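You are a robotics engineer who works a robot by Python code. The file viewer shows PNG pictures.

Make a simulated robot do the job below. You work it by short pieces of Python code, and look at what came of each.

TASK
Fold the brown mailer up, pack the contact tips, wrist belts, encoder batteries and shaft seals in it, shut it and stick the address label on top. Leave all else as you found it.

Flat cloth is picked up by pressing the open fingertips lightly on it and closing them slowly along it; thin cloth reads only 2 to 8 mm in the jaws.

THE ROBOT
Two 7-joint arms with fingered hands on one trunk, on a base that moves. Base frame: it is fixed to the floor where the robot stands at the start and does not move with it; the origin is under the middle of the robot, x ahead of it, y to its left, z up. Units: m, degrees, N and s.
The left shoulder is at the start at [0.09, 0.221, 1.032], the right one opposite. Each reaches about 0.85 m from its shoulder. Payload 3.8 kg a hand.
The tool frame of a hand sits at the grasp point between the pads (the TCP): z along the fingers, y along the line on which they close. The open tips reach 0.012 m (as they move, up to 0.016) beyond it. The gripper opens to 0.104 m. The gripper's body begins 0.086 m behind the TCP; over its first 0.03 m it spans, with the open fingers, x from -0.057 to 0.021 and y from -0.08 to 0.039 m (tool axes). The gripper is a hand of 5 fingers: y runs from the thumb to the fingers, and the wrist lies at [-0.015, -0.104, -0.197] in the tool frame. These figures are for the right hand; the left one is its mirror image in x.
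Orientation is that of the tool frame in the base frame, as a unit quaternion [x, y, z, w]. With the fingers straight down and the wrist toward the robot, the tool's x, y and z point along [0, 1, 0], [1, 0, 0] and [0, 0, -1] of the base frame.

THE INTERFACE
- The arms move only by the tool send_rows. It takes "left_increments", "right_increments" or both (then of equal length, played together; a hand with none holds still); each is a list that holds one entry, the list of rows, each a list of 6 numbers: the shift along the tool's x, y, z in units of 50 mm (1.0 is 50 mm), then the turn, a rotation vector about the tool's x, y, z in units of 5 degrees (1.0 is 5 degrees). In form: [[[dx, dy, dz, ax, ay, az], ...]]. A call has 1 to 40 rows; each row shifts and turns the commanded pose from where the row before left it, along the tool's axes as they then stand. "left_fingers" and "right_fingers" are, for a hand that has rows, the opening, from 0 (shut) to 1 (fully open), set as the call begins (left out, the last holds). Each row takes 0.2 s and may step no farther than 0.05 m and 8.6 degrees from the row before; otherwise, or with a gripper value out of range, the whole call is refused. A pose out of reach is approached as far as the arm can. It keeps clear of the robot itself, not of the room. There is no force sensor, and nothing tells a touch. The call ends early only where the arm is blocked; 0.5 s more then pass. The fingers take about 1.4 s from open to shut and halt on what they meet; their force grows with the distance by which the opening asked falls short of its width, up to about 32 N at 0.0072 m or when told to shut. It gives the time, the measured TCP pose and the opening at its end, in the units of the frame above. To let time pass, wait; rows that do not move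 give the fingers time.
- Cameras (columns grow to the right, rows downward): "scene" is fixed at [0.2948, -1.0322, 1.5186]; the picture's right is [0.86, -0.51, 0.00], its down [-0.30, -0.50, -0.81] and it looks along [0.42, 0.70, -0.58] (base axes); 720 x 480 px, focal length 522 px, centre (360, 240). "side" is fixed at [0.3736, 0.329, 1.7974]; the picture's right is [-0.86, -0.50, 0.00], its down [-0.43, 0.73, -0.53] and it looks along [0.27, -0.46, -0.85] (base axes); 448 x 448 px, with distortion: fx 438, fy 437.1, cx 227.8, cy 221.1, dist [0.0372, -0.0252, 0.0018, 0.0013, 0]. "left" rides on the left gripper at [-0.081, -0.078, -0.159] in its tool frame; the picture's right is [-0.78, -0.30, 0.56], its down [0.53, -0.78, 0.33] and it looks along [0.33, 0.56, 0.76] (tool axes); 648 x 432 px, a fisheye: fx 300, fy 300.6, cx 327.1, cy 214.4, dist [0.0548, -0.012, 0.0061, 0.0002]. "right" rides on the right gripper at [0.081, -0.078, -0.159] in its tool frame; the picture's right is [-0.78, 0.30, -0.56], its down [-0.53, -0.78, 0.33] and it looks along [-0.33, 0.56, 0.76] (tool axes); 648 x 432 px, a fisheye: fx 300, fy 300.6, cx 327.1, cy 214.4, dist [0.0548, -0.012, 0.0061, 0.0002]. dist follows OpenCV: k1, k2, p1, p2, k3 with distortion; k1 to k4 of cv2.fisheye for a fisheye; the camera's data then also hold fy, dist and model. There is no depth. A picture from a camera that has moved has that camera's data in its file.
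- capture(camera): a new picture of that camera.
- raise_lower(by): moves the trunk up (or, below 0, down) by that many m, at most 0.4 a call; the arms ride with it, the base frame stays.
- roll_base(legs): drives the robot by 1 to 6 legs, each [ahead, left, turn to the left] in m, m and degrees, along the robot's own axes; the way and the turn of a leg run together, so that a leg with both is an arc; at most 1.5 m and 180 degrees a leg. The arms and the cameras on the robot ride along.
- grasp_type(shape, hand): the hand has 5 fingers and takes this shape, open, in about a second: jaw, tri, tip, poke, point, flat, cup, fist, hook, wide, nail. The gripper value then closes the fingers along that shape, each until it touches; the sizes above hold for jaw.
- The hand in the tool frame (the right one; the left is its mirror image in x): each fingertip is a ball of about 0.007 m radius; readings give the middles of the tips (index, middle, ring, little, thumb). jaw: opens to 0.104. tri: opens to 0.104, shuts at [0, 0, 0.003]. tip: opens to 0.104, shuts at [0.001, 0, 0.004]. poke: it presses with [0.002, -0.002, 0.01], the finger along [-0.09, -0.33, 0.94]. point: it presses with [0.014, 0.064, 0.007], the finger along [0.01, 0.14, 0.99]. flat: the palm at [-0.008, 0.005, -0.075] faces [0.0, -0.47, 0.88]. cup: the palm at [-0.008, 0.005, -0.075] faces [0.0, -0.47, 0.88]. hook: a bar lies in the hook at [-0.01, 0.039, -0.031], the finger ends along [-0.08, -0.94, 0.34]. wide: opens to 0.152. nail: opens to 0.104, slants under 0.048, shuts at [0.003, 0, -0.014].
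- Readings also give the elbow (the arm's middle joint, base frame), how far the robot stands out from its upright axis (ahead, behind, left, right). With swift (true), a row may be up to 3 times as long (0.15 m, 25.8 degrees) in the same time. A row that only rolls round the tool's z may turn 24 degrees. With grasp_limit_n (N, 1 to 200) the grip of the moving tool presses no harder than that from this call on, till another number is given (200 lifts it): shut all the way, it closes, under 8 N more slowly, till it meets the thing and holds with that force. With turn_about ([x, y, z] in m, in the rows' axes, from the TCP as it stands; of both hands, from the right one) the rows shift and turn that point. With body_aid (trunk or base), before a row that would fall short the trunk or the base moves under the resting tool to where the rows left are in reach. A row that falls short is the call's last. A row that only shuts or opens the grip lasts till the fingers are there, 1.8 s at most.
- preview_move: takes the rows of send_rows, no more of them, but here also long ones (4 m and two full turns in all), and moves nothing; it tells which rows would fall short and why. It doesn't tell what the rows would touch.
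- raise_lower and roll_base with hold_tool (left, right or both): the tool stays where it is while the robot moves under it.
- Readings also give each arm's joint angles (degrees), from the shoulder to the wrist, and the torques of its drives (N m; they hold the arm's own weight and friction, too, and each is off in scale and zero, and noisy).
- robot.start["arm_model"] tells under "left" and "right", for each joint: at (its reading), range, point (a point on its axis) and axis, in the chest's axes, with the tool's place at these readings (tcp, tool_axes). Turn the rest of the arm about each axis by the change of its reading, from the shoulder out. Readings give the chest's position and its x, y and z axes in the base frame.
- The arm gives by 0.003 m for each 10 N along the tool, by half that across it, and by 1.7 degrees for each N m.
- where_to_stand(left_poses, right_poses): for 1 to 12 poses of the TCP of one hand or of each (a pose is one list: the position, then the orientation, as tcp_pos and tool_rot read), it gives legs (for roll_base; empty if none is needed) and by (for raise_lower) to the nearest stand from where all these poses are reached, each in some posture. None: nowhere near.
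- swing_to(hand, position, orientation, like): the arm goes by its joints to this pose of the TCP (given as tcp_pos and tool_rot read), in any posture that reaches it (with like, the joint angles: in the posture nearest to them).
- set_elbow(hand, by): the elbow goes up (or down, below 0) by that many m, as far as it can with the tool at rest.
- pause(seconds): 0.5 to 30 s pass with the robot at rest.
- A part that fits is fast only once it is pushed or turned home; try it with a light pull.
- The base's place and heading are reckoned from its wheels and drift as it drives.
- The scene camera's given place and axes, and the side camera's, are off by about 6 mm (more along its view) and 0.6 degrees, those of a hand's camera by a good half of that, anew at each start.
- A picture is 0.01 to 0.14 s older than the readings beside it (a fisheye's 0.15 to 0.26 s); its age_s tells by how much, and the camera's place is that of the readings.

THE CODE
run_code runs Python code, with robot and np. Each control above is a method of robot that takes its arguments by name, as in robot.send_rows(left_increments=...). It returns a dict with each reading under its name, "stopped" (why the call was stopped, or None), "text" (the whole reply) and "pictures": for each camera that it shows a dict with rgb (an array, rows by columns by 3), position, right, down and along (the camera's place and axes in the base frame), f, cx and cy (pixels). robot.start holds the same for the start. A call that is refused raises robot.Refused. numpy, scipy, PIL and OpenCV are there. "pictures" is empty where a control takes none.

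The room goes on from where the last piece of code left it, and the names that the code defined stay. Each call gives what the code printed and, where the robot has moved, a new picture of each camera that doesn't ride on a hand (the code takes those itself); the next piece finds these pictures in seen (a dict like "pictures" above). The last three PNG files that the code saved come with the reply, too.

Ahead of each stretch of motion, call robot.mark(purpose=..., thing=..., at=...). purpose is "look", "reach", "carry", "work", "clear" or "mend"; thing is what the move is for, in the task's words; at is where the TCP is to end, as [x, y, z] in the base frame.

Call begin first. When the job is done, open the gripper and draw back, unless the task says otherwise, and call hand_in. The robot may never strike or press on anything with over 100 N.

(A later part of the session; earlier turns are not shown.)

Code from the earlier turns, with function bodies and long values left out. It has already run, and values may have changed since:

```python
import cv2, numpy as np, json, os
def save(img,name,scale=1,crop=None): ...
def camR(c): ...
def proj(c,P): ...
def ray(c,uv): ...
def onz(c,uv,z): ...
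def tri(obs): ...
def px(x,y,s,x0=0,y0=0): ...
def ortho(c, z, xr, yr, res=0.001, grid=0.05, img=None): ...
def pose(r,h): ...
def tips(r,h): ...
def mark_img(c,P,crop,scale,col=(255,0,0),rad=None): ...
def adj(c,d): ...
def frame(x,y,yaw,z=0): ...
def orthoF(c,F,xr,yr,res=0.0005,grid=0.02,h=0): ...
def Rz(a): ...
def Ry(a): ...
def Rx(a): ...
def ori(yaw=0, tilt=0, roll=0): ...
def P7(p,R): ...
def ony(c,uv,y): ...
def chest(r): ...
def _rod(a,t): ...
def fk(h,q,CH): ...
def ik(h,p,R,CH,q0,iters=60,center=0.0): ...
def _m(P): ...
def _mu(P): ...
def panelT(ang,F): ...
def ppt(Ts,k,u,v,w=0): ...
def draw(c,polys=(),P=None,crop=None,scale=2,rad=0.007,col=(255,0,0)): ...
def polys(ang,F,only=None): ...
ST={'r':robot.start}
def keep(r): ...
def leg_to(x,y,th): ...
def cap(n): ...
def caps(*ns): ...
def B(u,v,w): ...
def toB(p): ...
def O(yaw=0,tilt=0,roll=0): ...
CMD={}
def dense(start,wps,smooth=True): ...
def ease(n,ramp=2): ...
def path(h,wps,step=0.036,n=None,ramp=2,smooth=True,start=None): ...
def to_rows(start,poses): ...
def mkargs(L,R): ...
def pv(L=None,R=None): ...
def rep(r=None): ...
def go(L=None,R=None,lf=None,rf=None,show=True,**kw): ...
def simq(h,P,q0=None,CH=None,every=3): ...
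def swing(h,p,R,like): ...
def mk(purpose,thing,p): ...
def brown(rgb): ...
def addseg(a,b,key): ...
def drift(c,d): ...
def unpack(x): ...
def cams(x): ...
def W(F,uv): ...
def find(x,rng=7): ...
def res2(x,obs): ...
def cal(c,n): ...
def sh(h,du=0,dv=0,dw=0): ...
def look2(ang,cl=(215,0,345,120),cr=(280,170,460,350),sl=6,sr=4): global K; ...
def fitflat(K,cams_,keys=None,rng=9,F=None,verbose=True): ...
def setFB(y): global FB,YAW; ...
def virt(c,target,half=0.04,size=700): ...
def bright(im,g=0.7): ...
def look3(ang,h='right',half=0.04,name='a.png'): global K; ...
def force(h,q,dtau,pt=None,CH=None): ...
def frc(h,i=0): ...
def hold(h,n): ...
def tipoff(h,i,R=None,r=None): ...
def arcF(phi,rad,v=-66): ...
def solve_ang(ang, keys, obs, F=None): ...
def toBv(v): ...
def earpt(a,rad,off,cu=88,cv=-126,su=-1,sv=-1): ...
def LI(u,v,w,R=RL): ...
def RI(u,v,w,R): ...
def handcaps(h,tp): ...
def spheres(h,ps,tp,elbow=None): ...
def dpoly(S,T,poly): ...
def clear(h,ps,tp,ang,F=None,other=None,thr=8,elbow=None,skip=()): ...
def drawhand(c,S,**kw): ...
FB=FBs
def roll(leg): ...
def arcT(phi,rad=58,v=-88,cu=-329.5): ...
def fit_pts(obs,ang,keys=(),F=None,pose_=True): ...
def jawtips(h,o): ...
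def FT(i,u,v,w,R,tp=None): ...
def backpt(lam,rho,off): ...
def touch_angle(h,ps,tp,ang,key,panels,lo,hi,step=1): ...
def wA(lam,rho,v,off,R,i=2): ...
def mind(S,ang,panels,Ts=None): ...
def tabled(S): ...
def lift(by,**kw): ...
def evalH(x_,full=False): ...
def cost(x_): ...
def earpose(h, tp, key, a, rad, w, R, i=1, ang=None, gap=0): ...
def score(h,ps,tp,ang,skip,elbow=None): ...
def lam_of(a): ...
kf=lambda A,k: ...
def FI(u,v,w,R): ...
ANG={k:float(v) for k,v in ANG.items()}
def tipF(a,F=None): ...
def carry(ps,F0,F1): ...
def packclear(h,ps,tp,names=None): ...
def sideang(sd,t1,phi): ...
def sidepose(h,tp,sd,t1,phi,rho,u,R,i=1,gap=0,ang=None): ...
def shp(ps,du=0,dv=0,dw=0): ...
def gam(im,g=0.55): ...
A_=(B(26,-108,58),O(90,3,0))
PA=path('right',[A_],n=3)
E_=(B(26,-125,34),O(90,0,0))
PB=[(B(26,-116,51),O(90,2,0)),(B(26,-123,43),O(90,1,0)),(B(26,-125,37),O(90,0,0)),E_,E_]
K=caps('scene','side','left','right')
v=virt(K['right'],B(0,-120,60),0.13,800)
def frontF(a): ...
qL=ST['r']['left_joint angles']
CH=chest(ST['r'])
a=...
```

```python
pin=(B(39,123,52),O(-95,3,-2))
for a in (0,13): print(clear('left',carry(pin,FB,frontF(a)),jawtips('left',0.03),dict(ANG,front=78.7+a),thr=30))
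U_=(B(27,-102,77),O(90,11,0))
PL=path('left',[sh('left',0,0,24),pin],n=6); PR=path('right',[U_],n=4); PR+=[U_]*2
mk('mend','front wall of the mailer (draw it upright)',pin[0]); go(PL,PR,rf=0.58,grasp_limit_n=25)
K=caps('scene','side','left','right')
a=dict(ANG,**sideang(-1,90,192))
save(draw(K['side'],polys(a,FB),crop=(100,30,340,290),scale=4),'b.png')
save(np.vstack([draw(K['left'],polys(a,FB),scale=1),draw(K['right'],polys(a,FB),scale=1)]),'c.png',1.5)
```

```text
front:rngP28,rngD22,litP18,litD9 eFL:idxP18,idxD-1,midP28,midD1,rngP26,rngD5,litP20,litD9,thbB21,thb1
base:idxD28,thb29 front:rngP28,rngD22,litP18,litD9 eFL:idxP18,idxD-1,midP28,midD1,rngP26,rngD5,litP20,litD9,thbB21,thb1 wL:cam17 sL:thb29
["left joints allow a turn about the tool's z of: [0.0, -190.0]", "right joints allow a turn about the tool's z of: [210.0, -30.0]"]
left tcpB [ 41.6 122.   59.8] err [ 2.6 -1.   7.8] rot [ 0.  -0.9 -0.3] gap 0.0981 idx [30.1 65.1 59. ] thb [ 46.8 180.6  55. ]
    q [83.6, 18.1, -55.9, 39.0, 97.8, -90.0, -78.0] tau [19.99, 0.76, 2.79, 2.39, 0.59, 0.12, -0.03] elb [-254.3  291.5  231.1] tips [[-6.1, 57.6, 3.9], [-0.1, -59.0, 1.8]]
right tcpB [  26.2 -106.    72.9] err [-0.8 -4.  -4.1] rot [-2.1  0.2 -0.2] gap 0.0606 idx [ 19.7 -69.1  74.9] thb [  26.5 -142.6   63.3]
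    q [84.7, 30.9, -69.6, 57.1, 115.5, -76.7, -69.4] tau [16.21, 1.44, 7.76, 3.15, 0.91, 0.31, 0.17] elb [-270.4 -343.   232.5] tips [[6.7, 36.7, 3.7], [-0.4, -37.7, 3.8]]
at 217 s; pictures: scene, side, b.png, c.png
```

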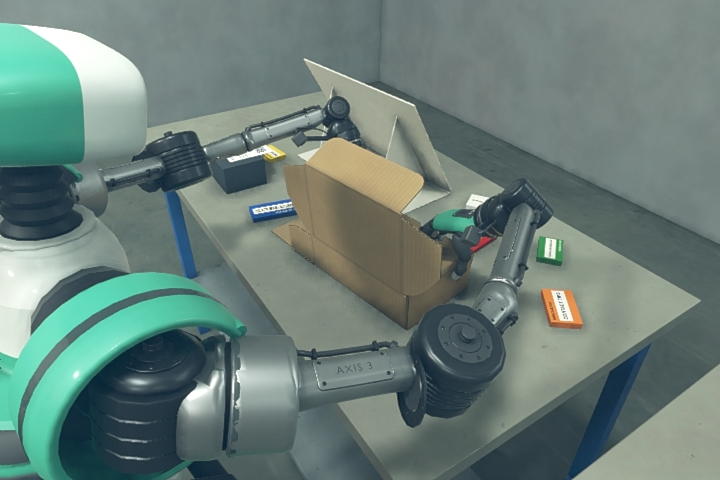

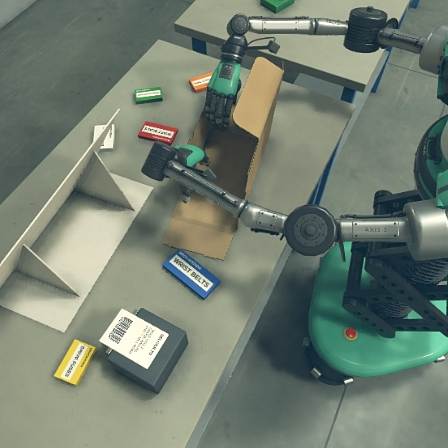

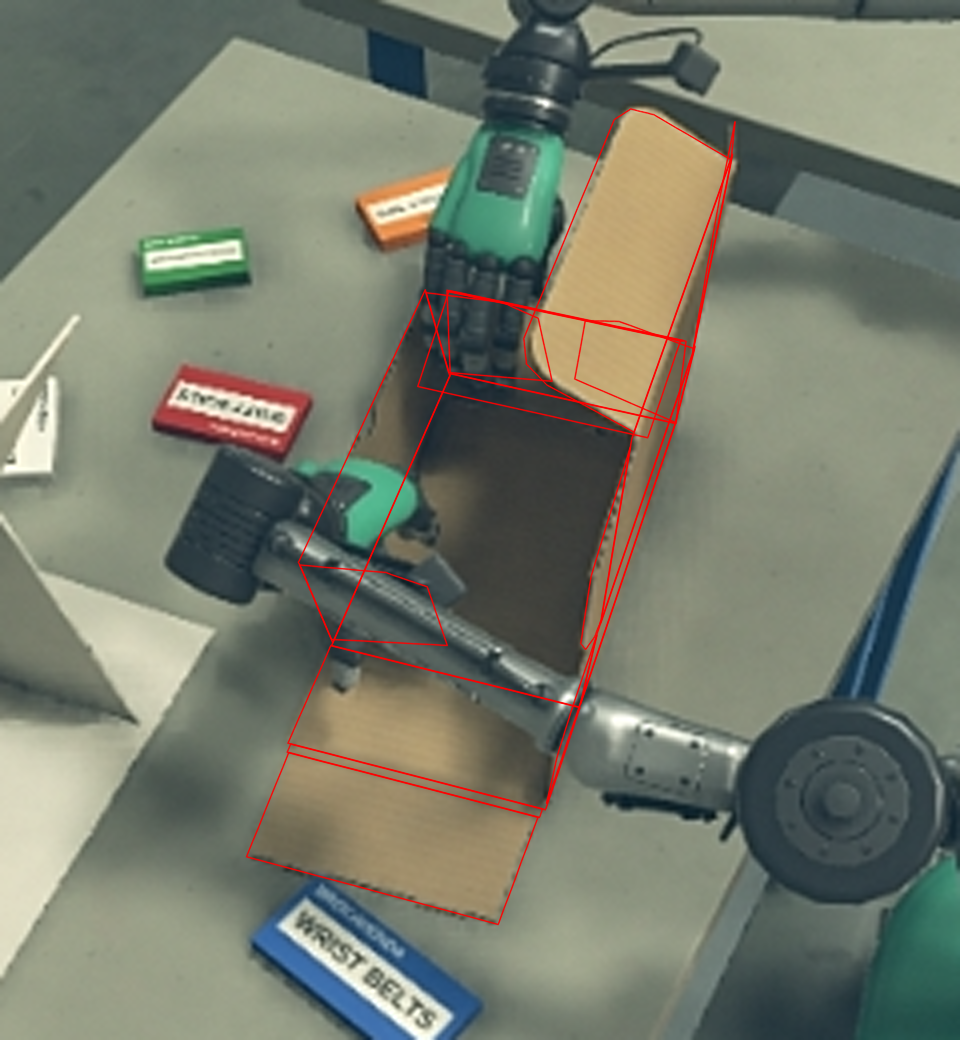

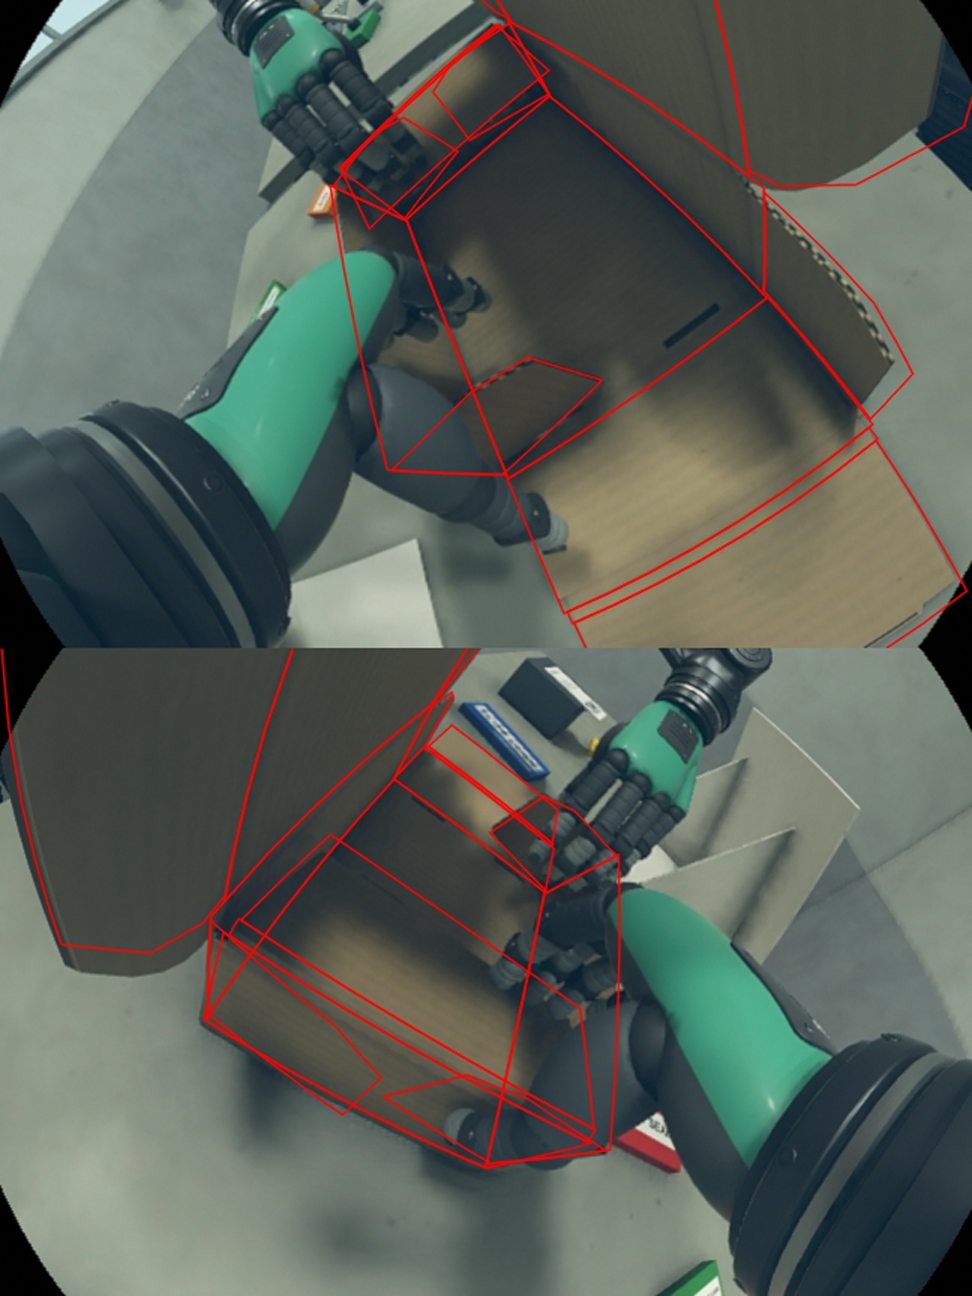

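```python
r=ST['r']
CMD['left']=shp(pose(r,'left'),0.3,-0.3,-1.3); CMD['right']=shp(pose(r,'right'),0.5,1.5,-0.5)
_go=go
def go(L=None,R=None,lf=None,rf=None,show=True,**kw):
    r=_go(L,R,lf,rf,show,**kw)
    if r['stopped']:
        for h in CMD: CMD[h]=pose(r,h)
    return r
pin=(B(40,121,52),O(-95,3,-2))
PL=path('left',[pin],n=3)+[pin]*5
mk('mend','front wall of the mailer (draw it upright)',pin[0]); go(L=PL,lf=0.0,grasp_limit_n=25)
if ST['r']['left_finger_gap']<0.006:
    end=carry(pin,FB,frontF(11.5)); PT=[carry(pin,FB,frontF(11.5*t)) for t in ease(5,2)]
    mk('mend','front wall of the mailer (draw it upright)',end[0]); go(L=PT)
K=caps('scene','side','left','right')
a=dict(ANG,front=90,**sideang(-1,90,195))
save(draw(K['scene'],polys(a,FB),crop=(250,110,570,400),scale=3),'a.png')
save(draw(K['side'],polys(a,FB),crop=(100,30,340,290),scale=4),'b.png')
save(np.vstack([gam(draw(K['left'],polys(a,FB),scale=1),.7),gam(draw(K['right'],polys(a,FB),scale=1),.7)]),'c.png',1.5)
```

```text
["left joints allow a turn about the tool's z of: [10.0, -190.0]"]
left tcpB [ 40.1 121.7  52.5] err [0.1 0.7 0.5] rot [-0.4  0.2  0.1] gap 0.0527 idx [29.  66.7 52.8] thb [ 42.4 148.9  47.9]
    q [82.9, 18.0, -55.7, 38.6, 98.0, -90.0, -77.7] tau [19.72, 1.55, 2.46, 2.78, 0.58, 0.07, -0.03] elb [-254.3  287.8  225.7] tips [[-6.3, 55.7, 3.3], [0.2, -27.5, 3.0]]
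right tcpB [  26.1 -106.3   72.6] err [-0.6 -1.9  0.2] rot [-0.1  0.1 -0.2] gap 0.0548 idx [ 20.8 -72.9  73.7] thb [  25.8 -138.8   63.8]
    q [84.7, 30.9, -69.6, 57.1, 115.5, -76.7, -69.4] tau [16.45, 1.0, 7.87, 2.88, 1.02, 0.4, 0.09] elb [-270.4 -343.   232.5] tips [[5.6, 33.2, 4.1], [0.1, -33.4, 3.7]]
at 221 s; pictures: scene, side, a.png, b.png, c.png
```

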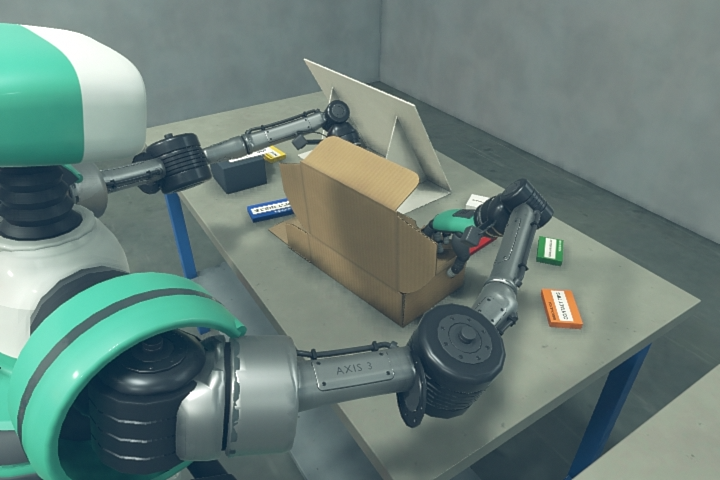

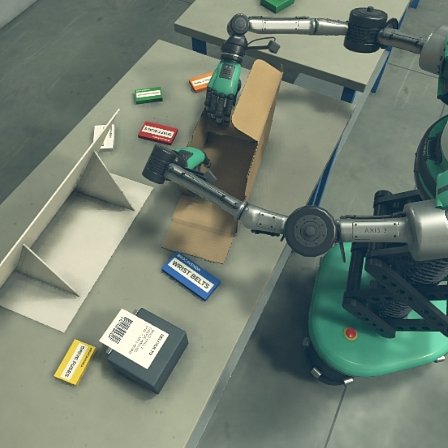

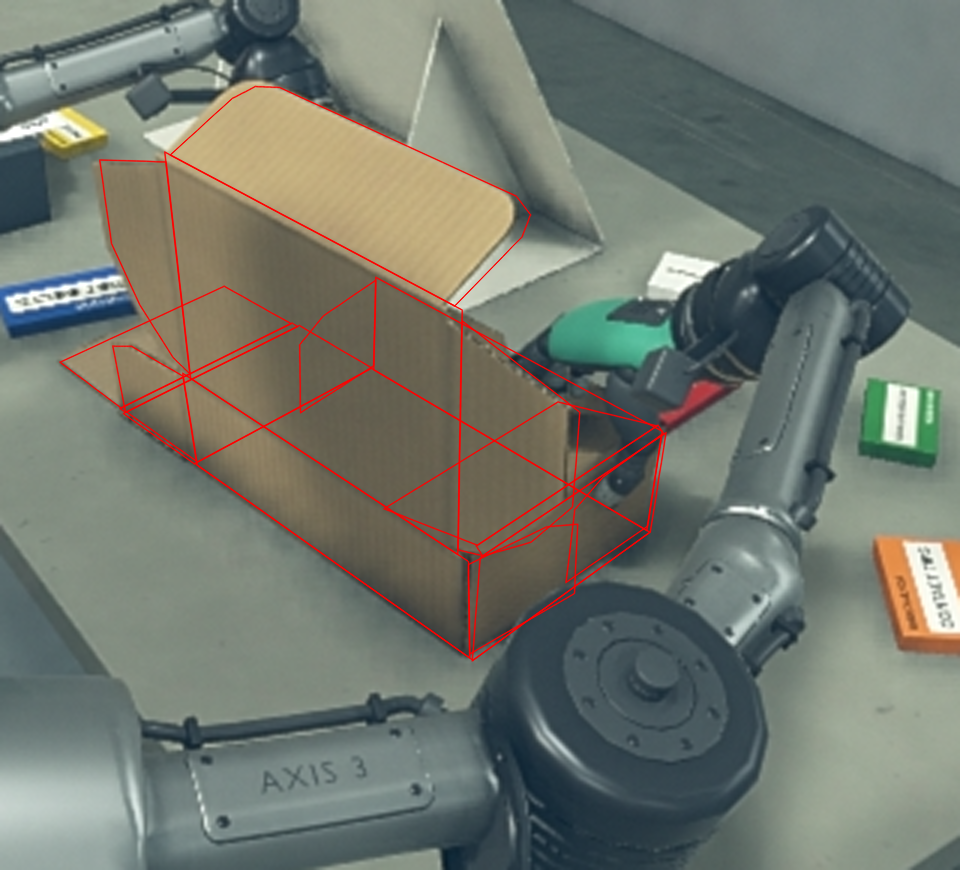

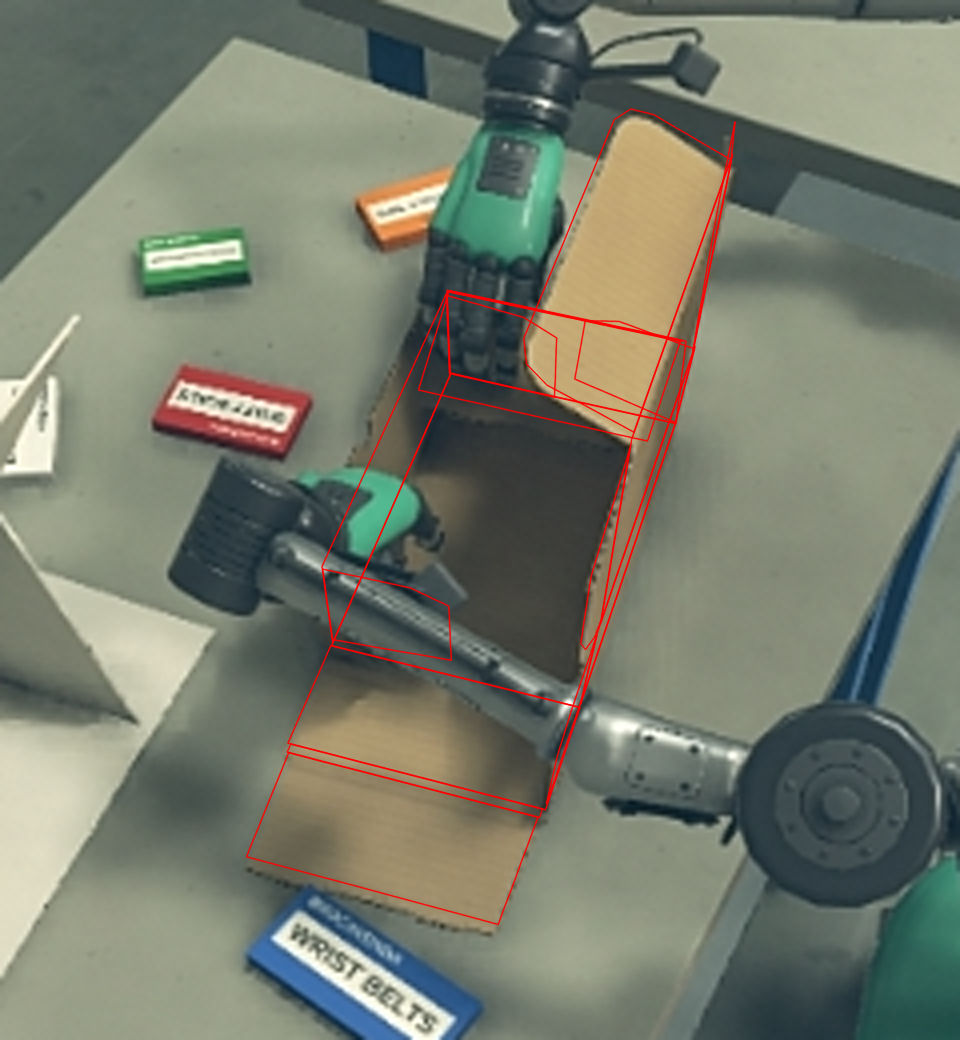

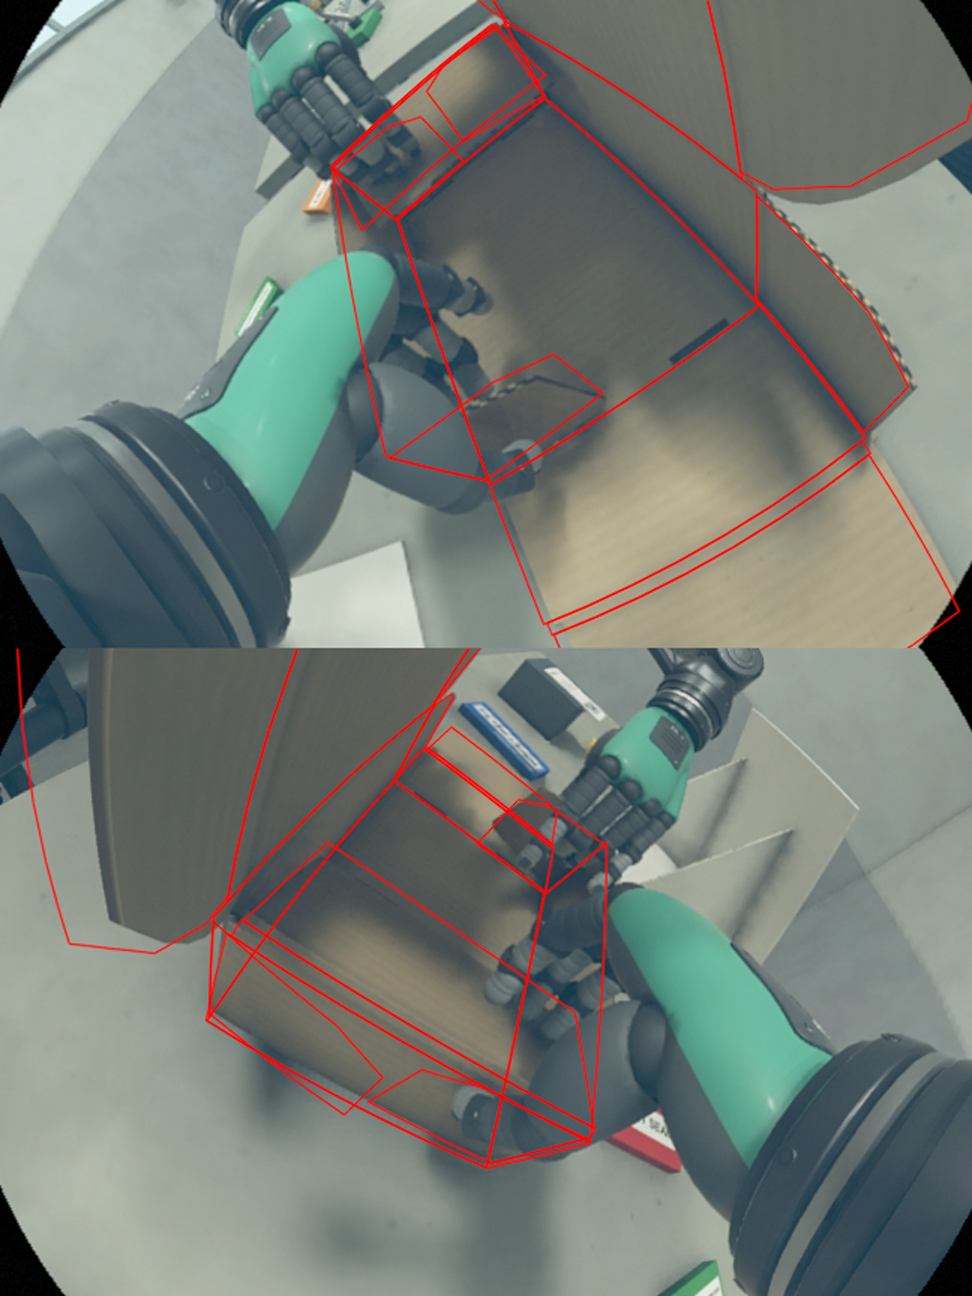

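```python
r=ST['r']; print(r['text'])
for h in CMD: print(h,(np.array(r[h+'_fingertips'])*1000).round(1).tolist(),[toB(p).round().tolist() for p in tips(r,h)])
K=caps('scene','side','left','right')
v=virt(K['left'],B(40,110,50),0.09,800); save(gam(v['rgb']),'a.png')
v=virt(K['right'],B(40,110,50),0.12,800); save(gam(v['rgb']),'b.png')
v=virt(K['left'],B(20,-110,50),0.11,800); save(gam(v['rgb']),'c.png')
```

```text
clock: 219.9
left_tcp_pos: [0.7697, -0.2223, 0.9145]
left_tool_rot: [0.997, 0.072, -0.017, 0.031]
left_finger_gap: 0.0527
left_shape: jaw
left_fingertips: [[-0.0063, 0.0557, 0.0033], [0.0115, 0.0188, 0.0042], [0.027, 0.0168, 0.0], [0.0425, 0.057, -0.019], [0.0002, -0.0275, 0.003]]
left_joint angles: [82.9, 18.0, -55.7, 38.6, 98.0, -90.0, -77.7]
left_joint torques: [19.72, 1.55, 2.46, 2.78, 0.58, 0.07, -0.03]
left_elbow: [0.4454, -0.1272, 1.0877]
right_tcp_pos: [0.8078, -0.4476, 0.9346]
right_tool_rot: [-0.11, 0.991, 0.076, -0.011]
right_finger_gap: 0.0548
right_shape: jaw
right_fingertips: [[0.0056, 0.0332, 0.0041], [-0.0111, 0.036, 0.0043], [-0.0273, 0.033, -0.0001], [-0.0425, 0.0342, -0.0118], [0.0001, -0.0334, 0.0037]]
right_joint angles: [84.7, 30.9, -69.6, 57.1, 115.5, -76.7, -69.4]
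right_joint torques: [16.45, 1.0, 7.87, 2.88, 1.02, 0.4, 0.09]
right_elbow: [0.5726, -0.7453, 1.0945]
left joints allow a turn about the tool's z of: [10.0, -190.0]
trunk travel left (down, up): [-0.225, 0.231]
robot x, y, heading: [0.1901, -0.4801, 13.4]
stands out: [0.702, 0.374, 0.362, 0.421]
chest position: [0.2013, -0.4775, 1.1523]
chest axes: [[0.9632, 0.2286, -0.1417], [-0.2309, 0.973, 0.0001], [0.1379, 0.0326, 0.9899]]
left [[-6.3, 55.7, 3.3], [11.5, 18.8, 4.2], [27.0, 16.8, 0.0], [42.5, 57.0, -19.0], [0.2, -27.5, 3.0]] [[29.0, 67.0, 53.0], [50.0, 102.0, 49.0], [66.0, 103.0, 52.0], [78.0, 62.0, 73.0], [42.0, 149.0, 48.0]]
right [[5.6, 33.2, 4.1], [-11.1, 36.0, 4.3], [-27.3, 33.0, -0.1], [-42.5, 34.2, -11.8], [0.1, -33.4, 3.7]] [[21.0, -73.0, 74.0], [38.0, -70.0, 74.0], [54.0, -74.0, 78.0], [69.0, -75.0, 89.0], [26.0, -139.0, 64.0]]
at 223 s; pictures: a.png, b.png, c.png
```

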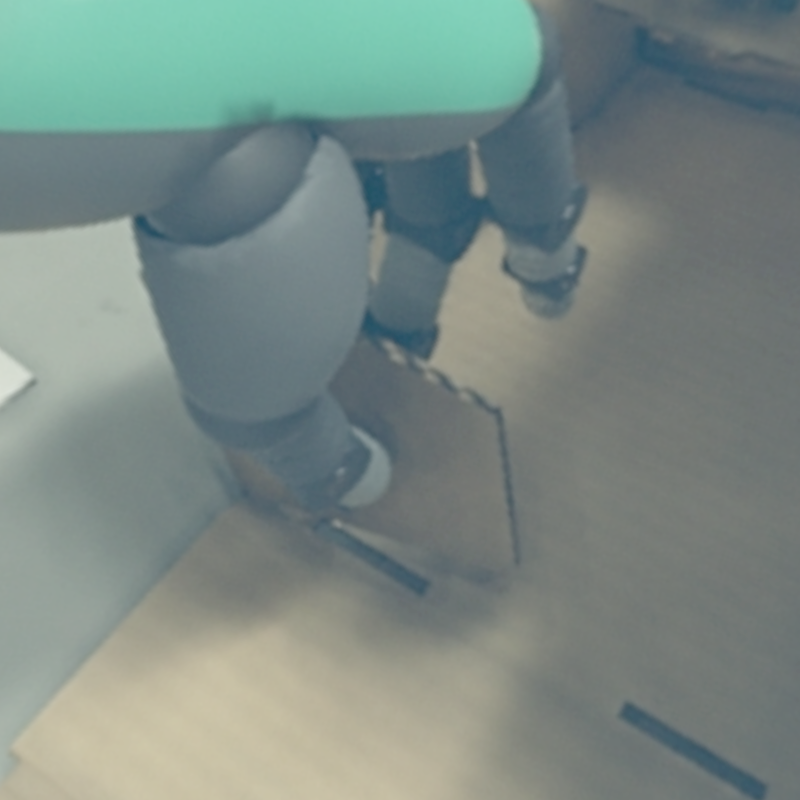

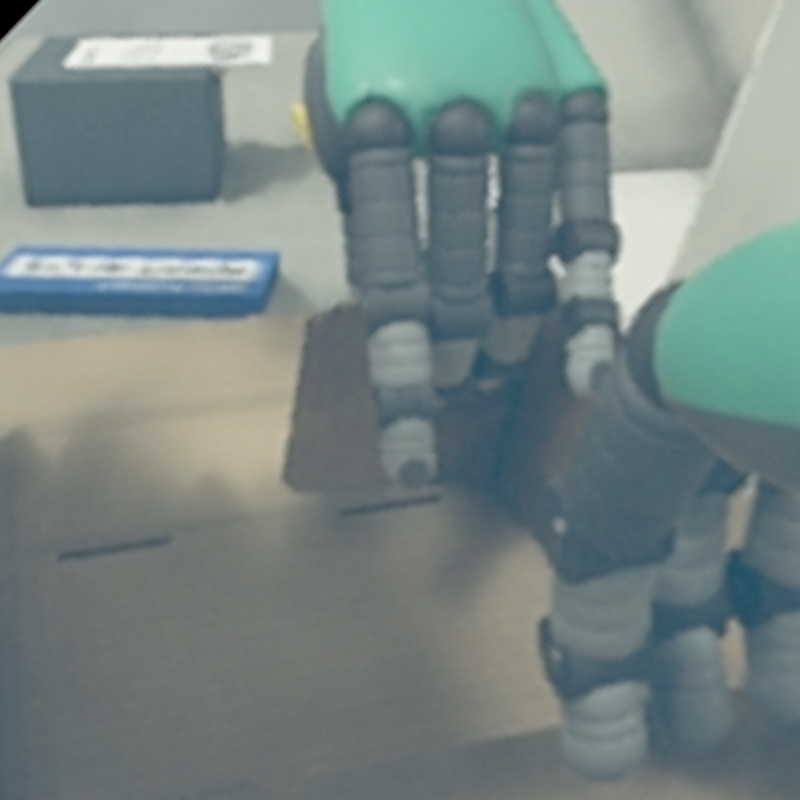

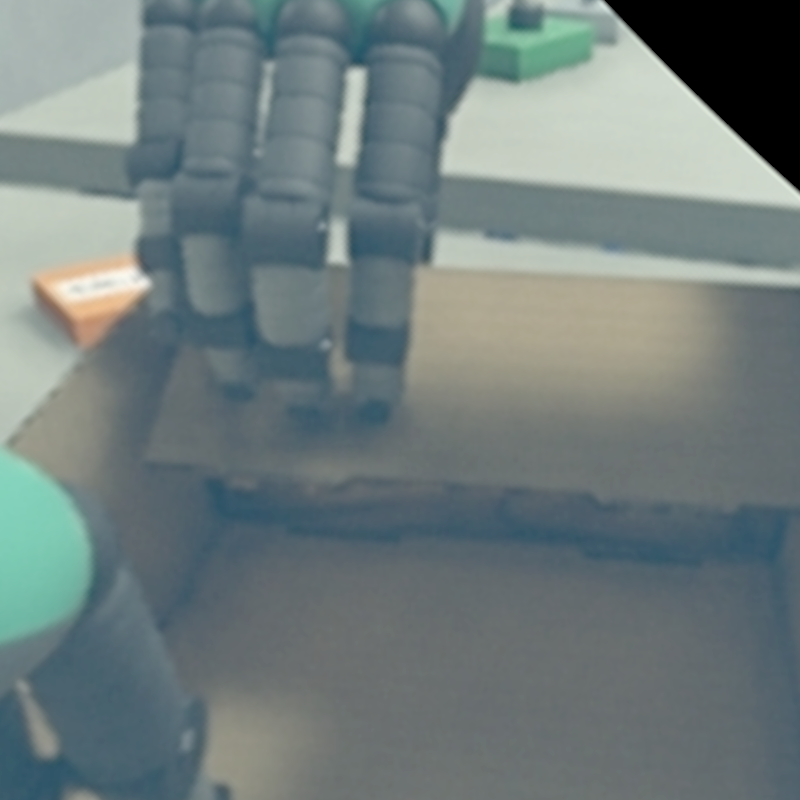

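```python
save(gam(cv2.resize(K['side']['rgb'][80:280,140:300],None,fx=6,fy=6,interpolation=cv2.INTER_CUBIC),.8),'a.png')
save(gam(cv2.resize(K['scene']['rgb'][130:340,240:500],None,fx=4,fy=4,interpolation=cv2.INTER_CUBIC),.8),'b.png')
save(gam(cv2.resize(K['left']['rgb'][0:432,180:648],None,fx=2.5,fy=2.5,interpolation=cv2.INTER_CUBIC),.6),'c.png')
```

```text
at 223 s; pictures: a.png, b.png, c.png
```

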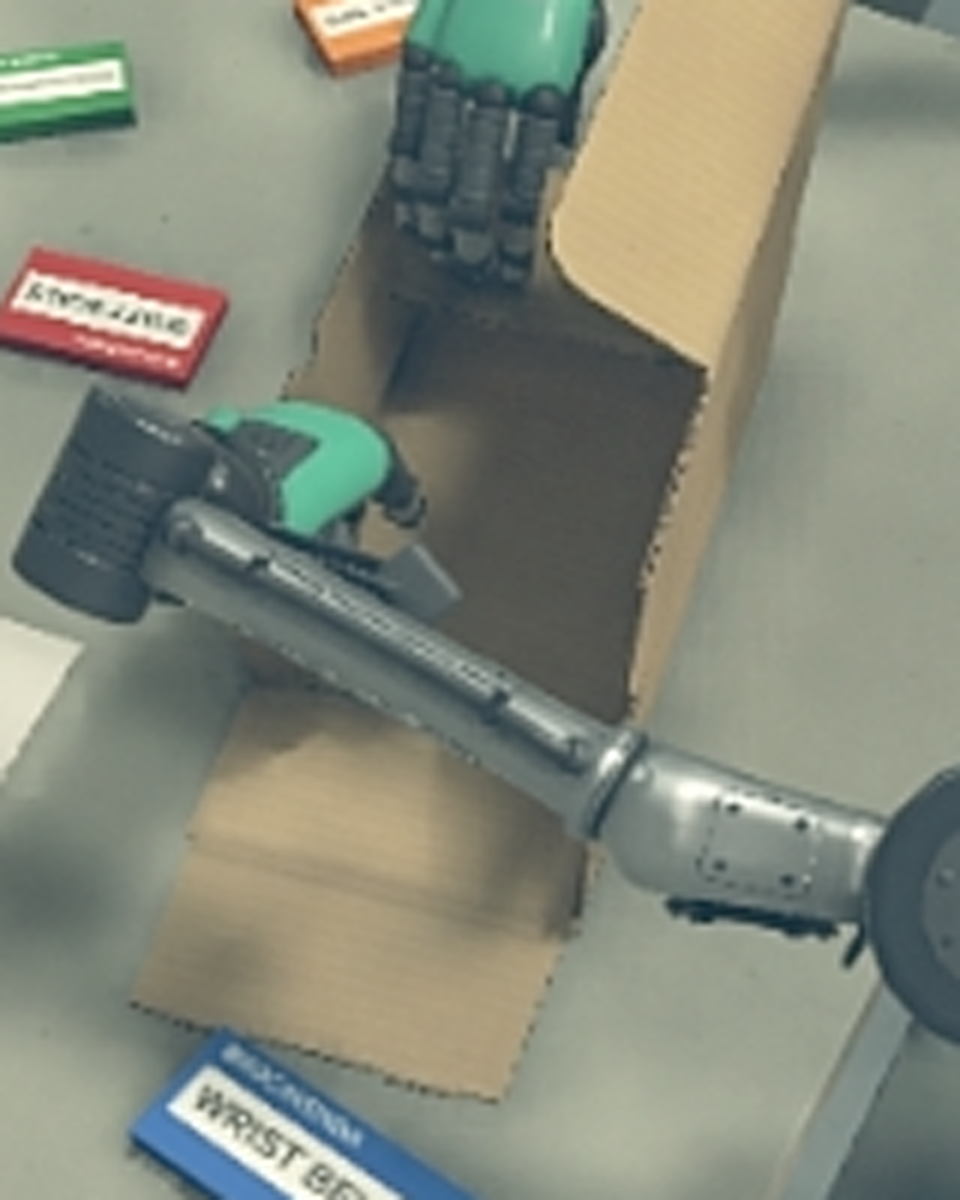

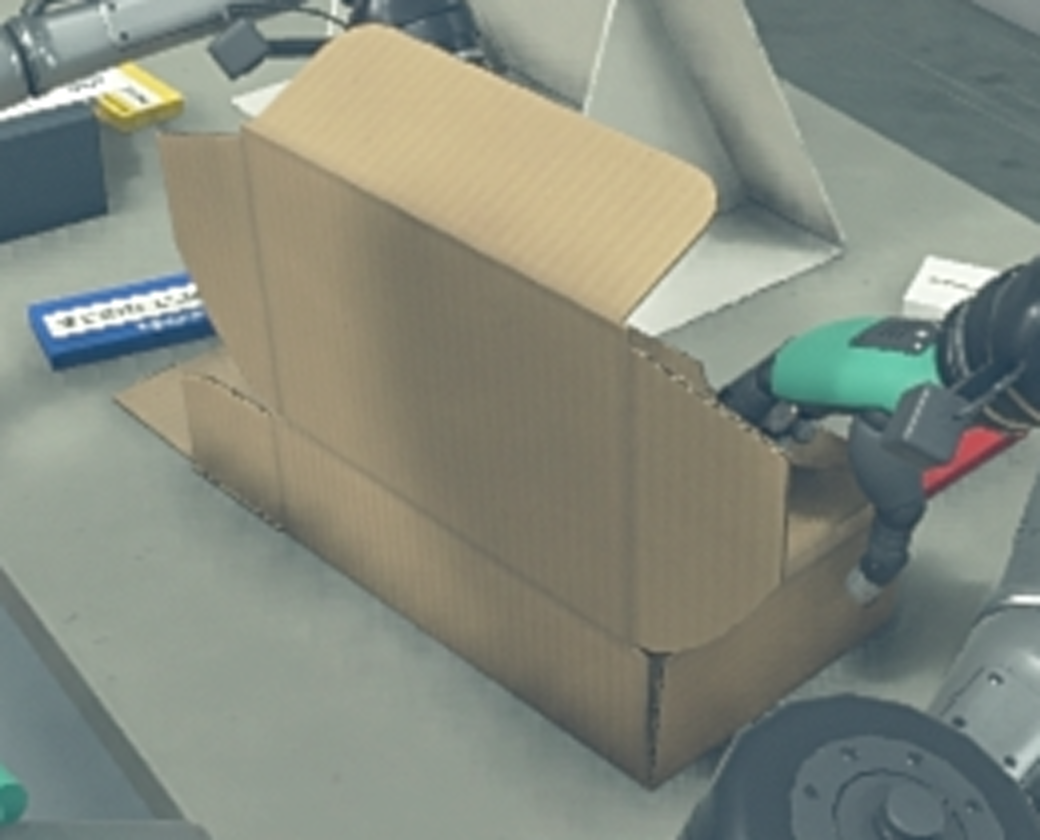

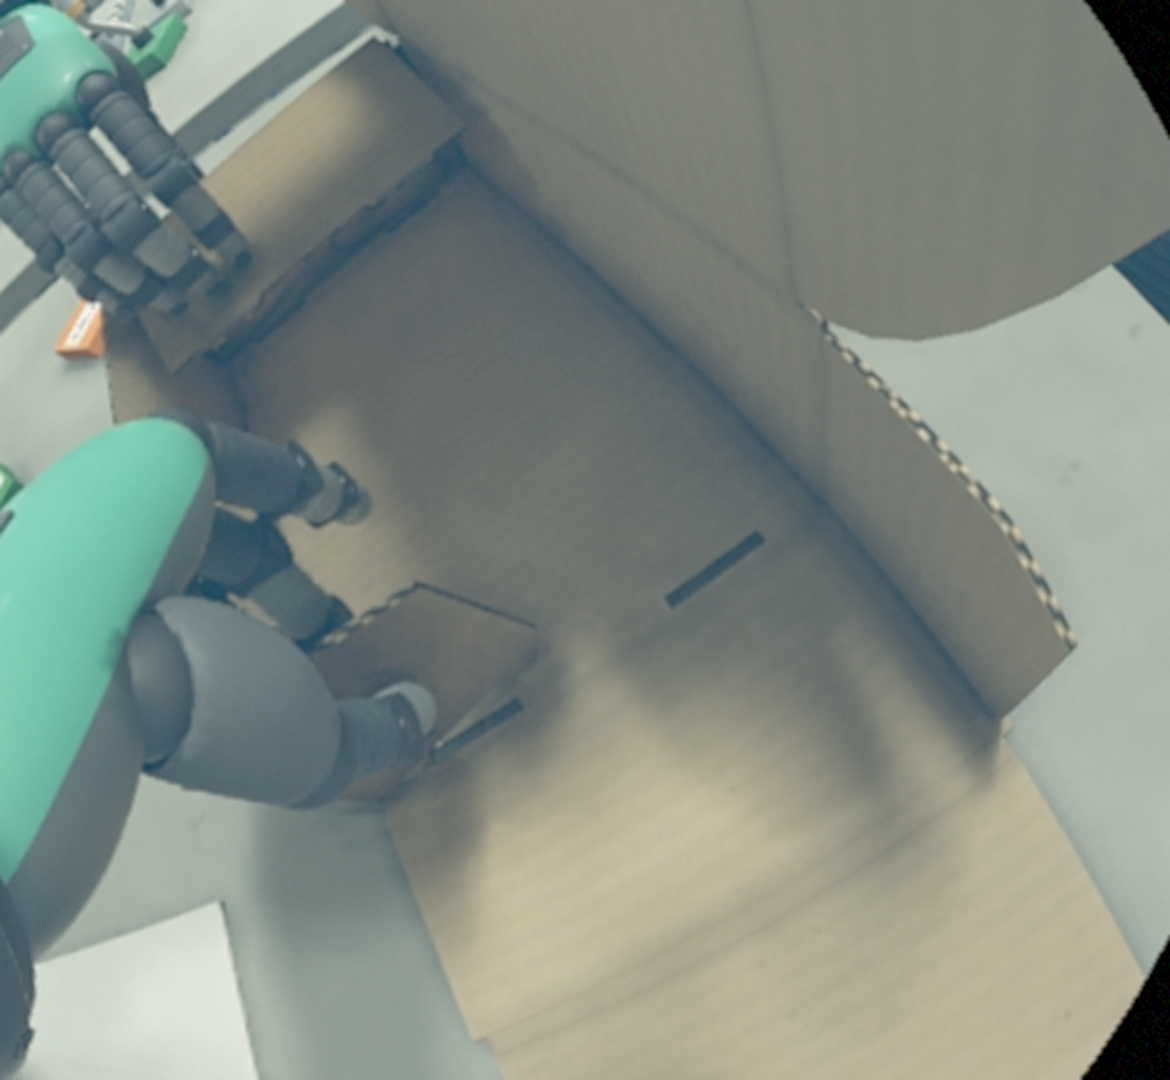

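```python
sL_=lambda x,y:px(x,y,2.5,180,0); sS=lambda x,y:px(x,y,4,240,130); sD=lambda x,y:px(x,y,6,140,80)
obsF=[(K['side'],'iL',80,293,sD(132,1003)),(K['side'],'iL',-80,293,sD(501,1098)),(K['side'],'lid',-329.5,118,sD(706,370)),(K['side'],'sL',85,208.5,sD(187,835)),
(K['scene'],'iL',-80,293,sS(115,400)),(K['scene'],'base',-84.5,-126,sS(648,786)),(K['scene'],'lid',-329.5,-118,sS(627,324)),(K['scene'],'back',-164.5,-126,sS(650,652))]
obsL=[(K['left'],'sL',85,208.5,sL_(477,1041)),(K['left'],'sL',-85,208.5,sL_(1010,722)),(K['left'],'base',84.5,128.5,sL_(384,815)),(K['left'],'eFL',146,206,sL_(416,585)),(K['left'],'eFL',88,206,sL_(540,628)),(K['left'],'iR',80,-293,sL_(170,372)),(K['left'],'iR',-80,-293,sL_(466,126))]
a0=dict(ANG,**sideang(-1,88,200)); a0['rR']=30; a0['iR']=82
y,s=fit_pts(obsF,a0,keys=('back','lid')); print(toB(np.r_[y[:2],.862]))
y2,s2=fit_pts(obsL,a0,keys=('front','eFL','sR','iR')); print(toB(np.r_[y2[:2],.862]))
print(toB(ppt(panelT(dict(a0,**s2),frame(*y2,.862)),'eFL',130,175)))
```

```text
[ 0.7547 -0.342  12.868  87.6549 -2.6812] [-1.5 -0.2  0.1  1.3  0.3  1.4 -0.1 -0.7 -1.3 -0.9 -0.1  0.7  1.2  0.8  0.4  0.7]
[-1.7  8.6  0. ]
[ 0.7534 -0.3483 13.4405 79.3638 98.256  84.4672 88.4659] [-0.3  1.   1.3  0.3 -0.5 -2.3 -0.4 -0.7  0.3  0.9  0.1  0.7 -0.8  0. ]
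[-4.3  2.7  0. ]
[ 40.2 121.9  53.7]
at 223 s; pictures: none, as the robot has not moved
```

```python
p_=B(-3,5.5,0); setFB([p_[0],p_[1],13.1]); ANG.update(front=79.4,eFL=98,back=86,lid=-1)
mk('mend','front wall of the mailer (draw it upright)',CMD['left'][0]); r=go(lf=0.0,grasp_limit_n=200)
for h in CMD: print(h,(np.array(r[h+'_fingertips'])*1000).round(1).tolist())
```

```text
["left joints allow a turn about the tool's z of: [10.0, -190.0]"]
left tcpB [ 42.8 115.9  52.1] err [-0.2  0.4  0.1] rot [-0.3  0.2  0. ] gap 0.0 idx [35.1 91.3 45.6] thb [ 36.3 109.1  54.2]
    q [82.9, 17.8, -55.7, 38.5, 97.9, -90.0, -77.8] tau [21.22, 0.87, 2.66, 1.91, 0.47, 0.03, -0.06] elb [-251.2  282.3  225.7] tips [[-5.3, 24.7, 8.1], [-6.0, 7.4, -1.4]]
right tcpB [  29.4 -111.2   72.9] err [-0.3 -1.2  0.5] rot [ 0.2  0.1 -0.1] gap 0.0601 idx [ 23.4 -73.4  74.8] thb [  28.5 -148.1   63.2]
    q [84.7, 30.8, -69.5, 56.9, 115.6, -76.7, -69.6] tau [15.92, 1.99, 7.24, 2.28, 0.53, 0.17, 0.11] elb [-267.4 -348.5  232.5] tips [[6.2, 37.6, 4.2], [0.7, -38.0, 3.7]]
left [[-5.3, 24.7, 8.1], [12.2, 7.3, 5.7], [27.4, 22.6, -0.6], [41.5, 50.1, -16.0], [-6.0, 7.4, -1.4]]
right [[6.2, 37.6, 4.2], [-10.7, 39.1, 4.0], [-27.3, 38.2, -0.2], [-43.1, 39.4, -11.7], [0.7, -38.0, 3.7]]
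at 223 s; pictures: scene, side
```

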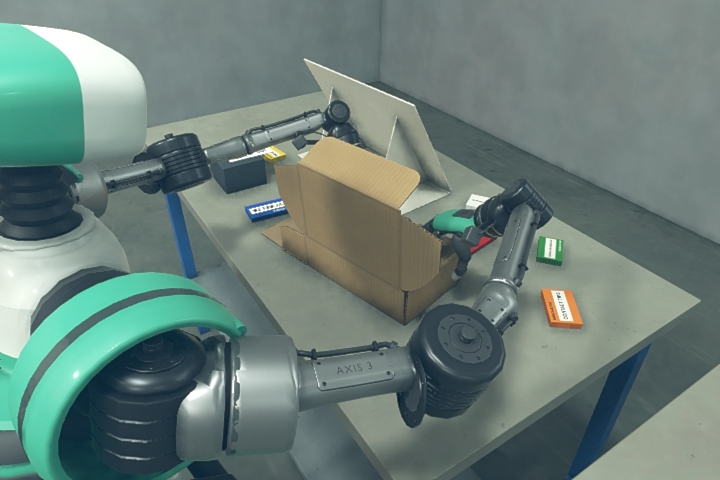

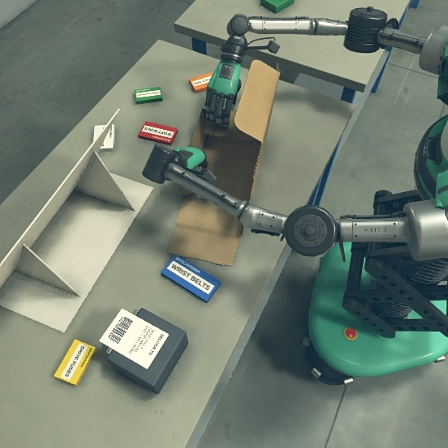

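```python
K=caps('scene','side','left','right')
a=dict(ANG,**sideang(-1,86,203))
save(gam(draw(K['side'],polys(a,FB),crop=(130,50,300,310),scale=4),.8),'a.png')
save(gam(draw(K['scene'],polys(a,FB),crop=(240,130,500,340),scale=4),.8),'b.png')
save(np.vstack([gam(K['left']['rgb'],.6),gam(K['right']['rgb'],.6)]),'c.png',1.6)
```

```text
at 224 s; pictures: a.png, b.png, c.png
```

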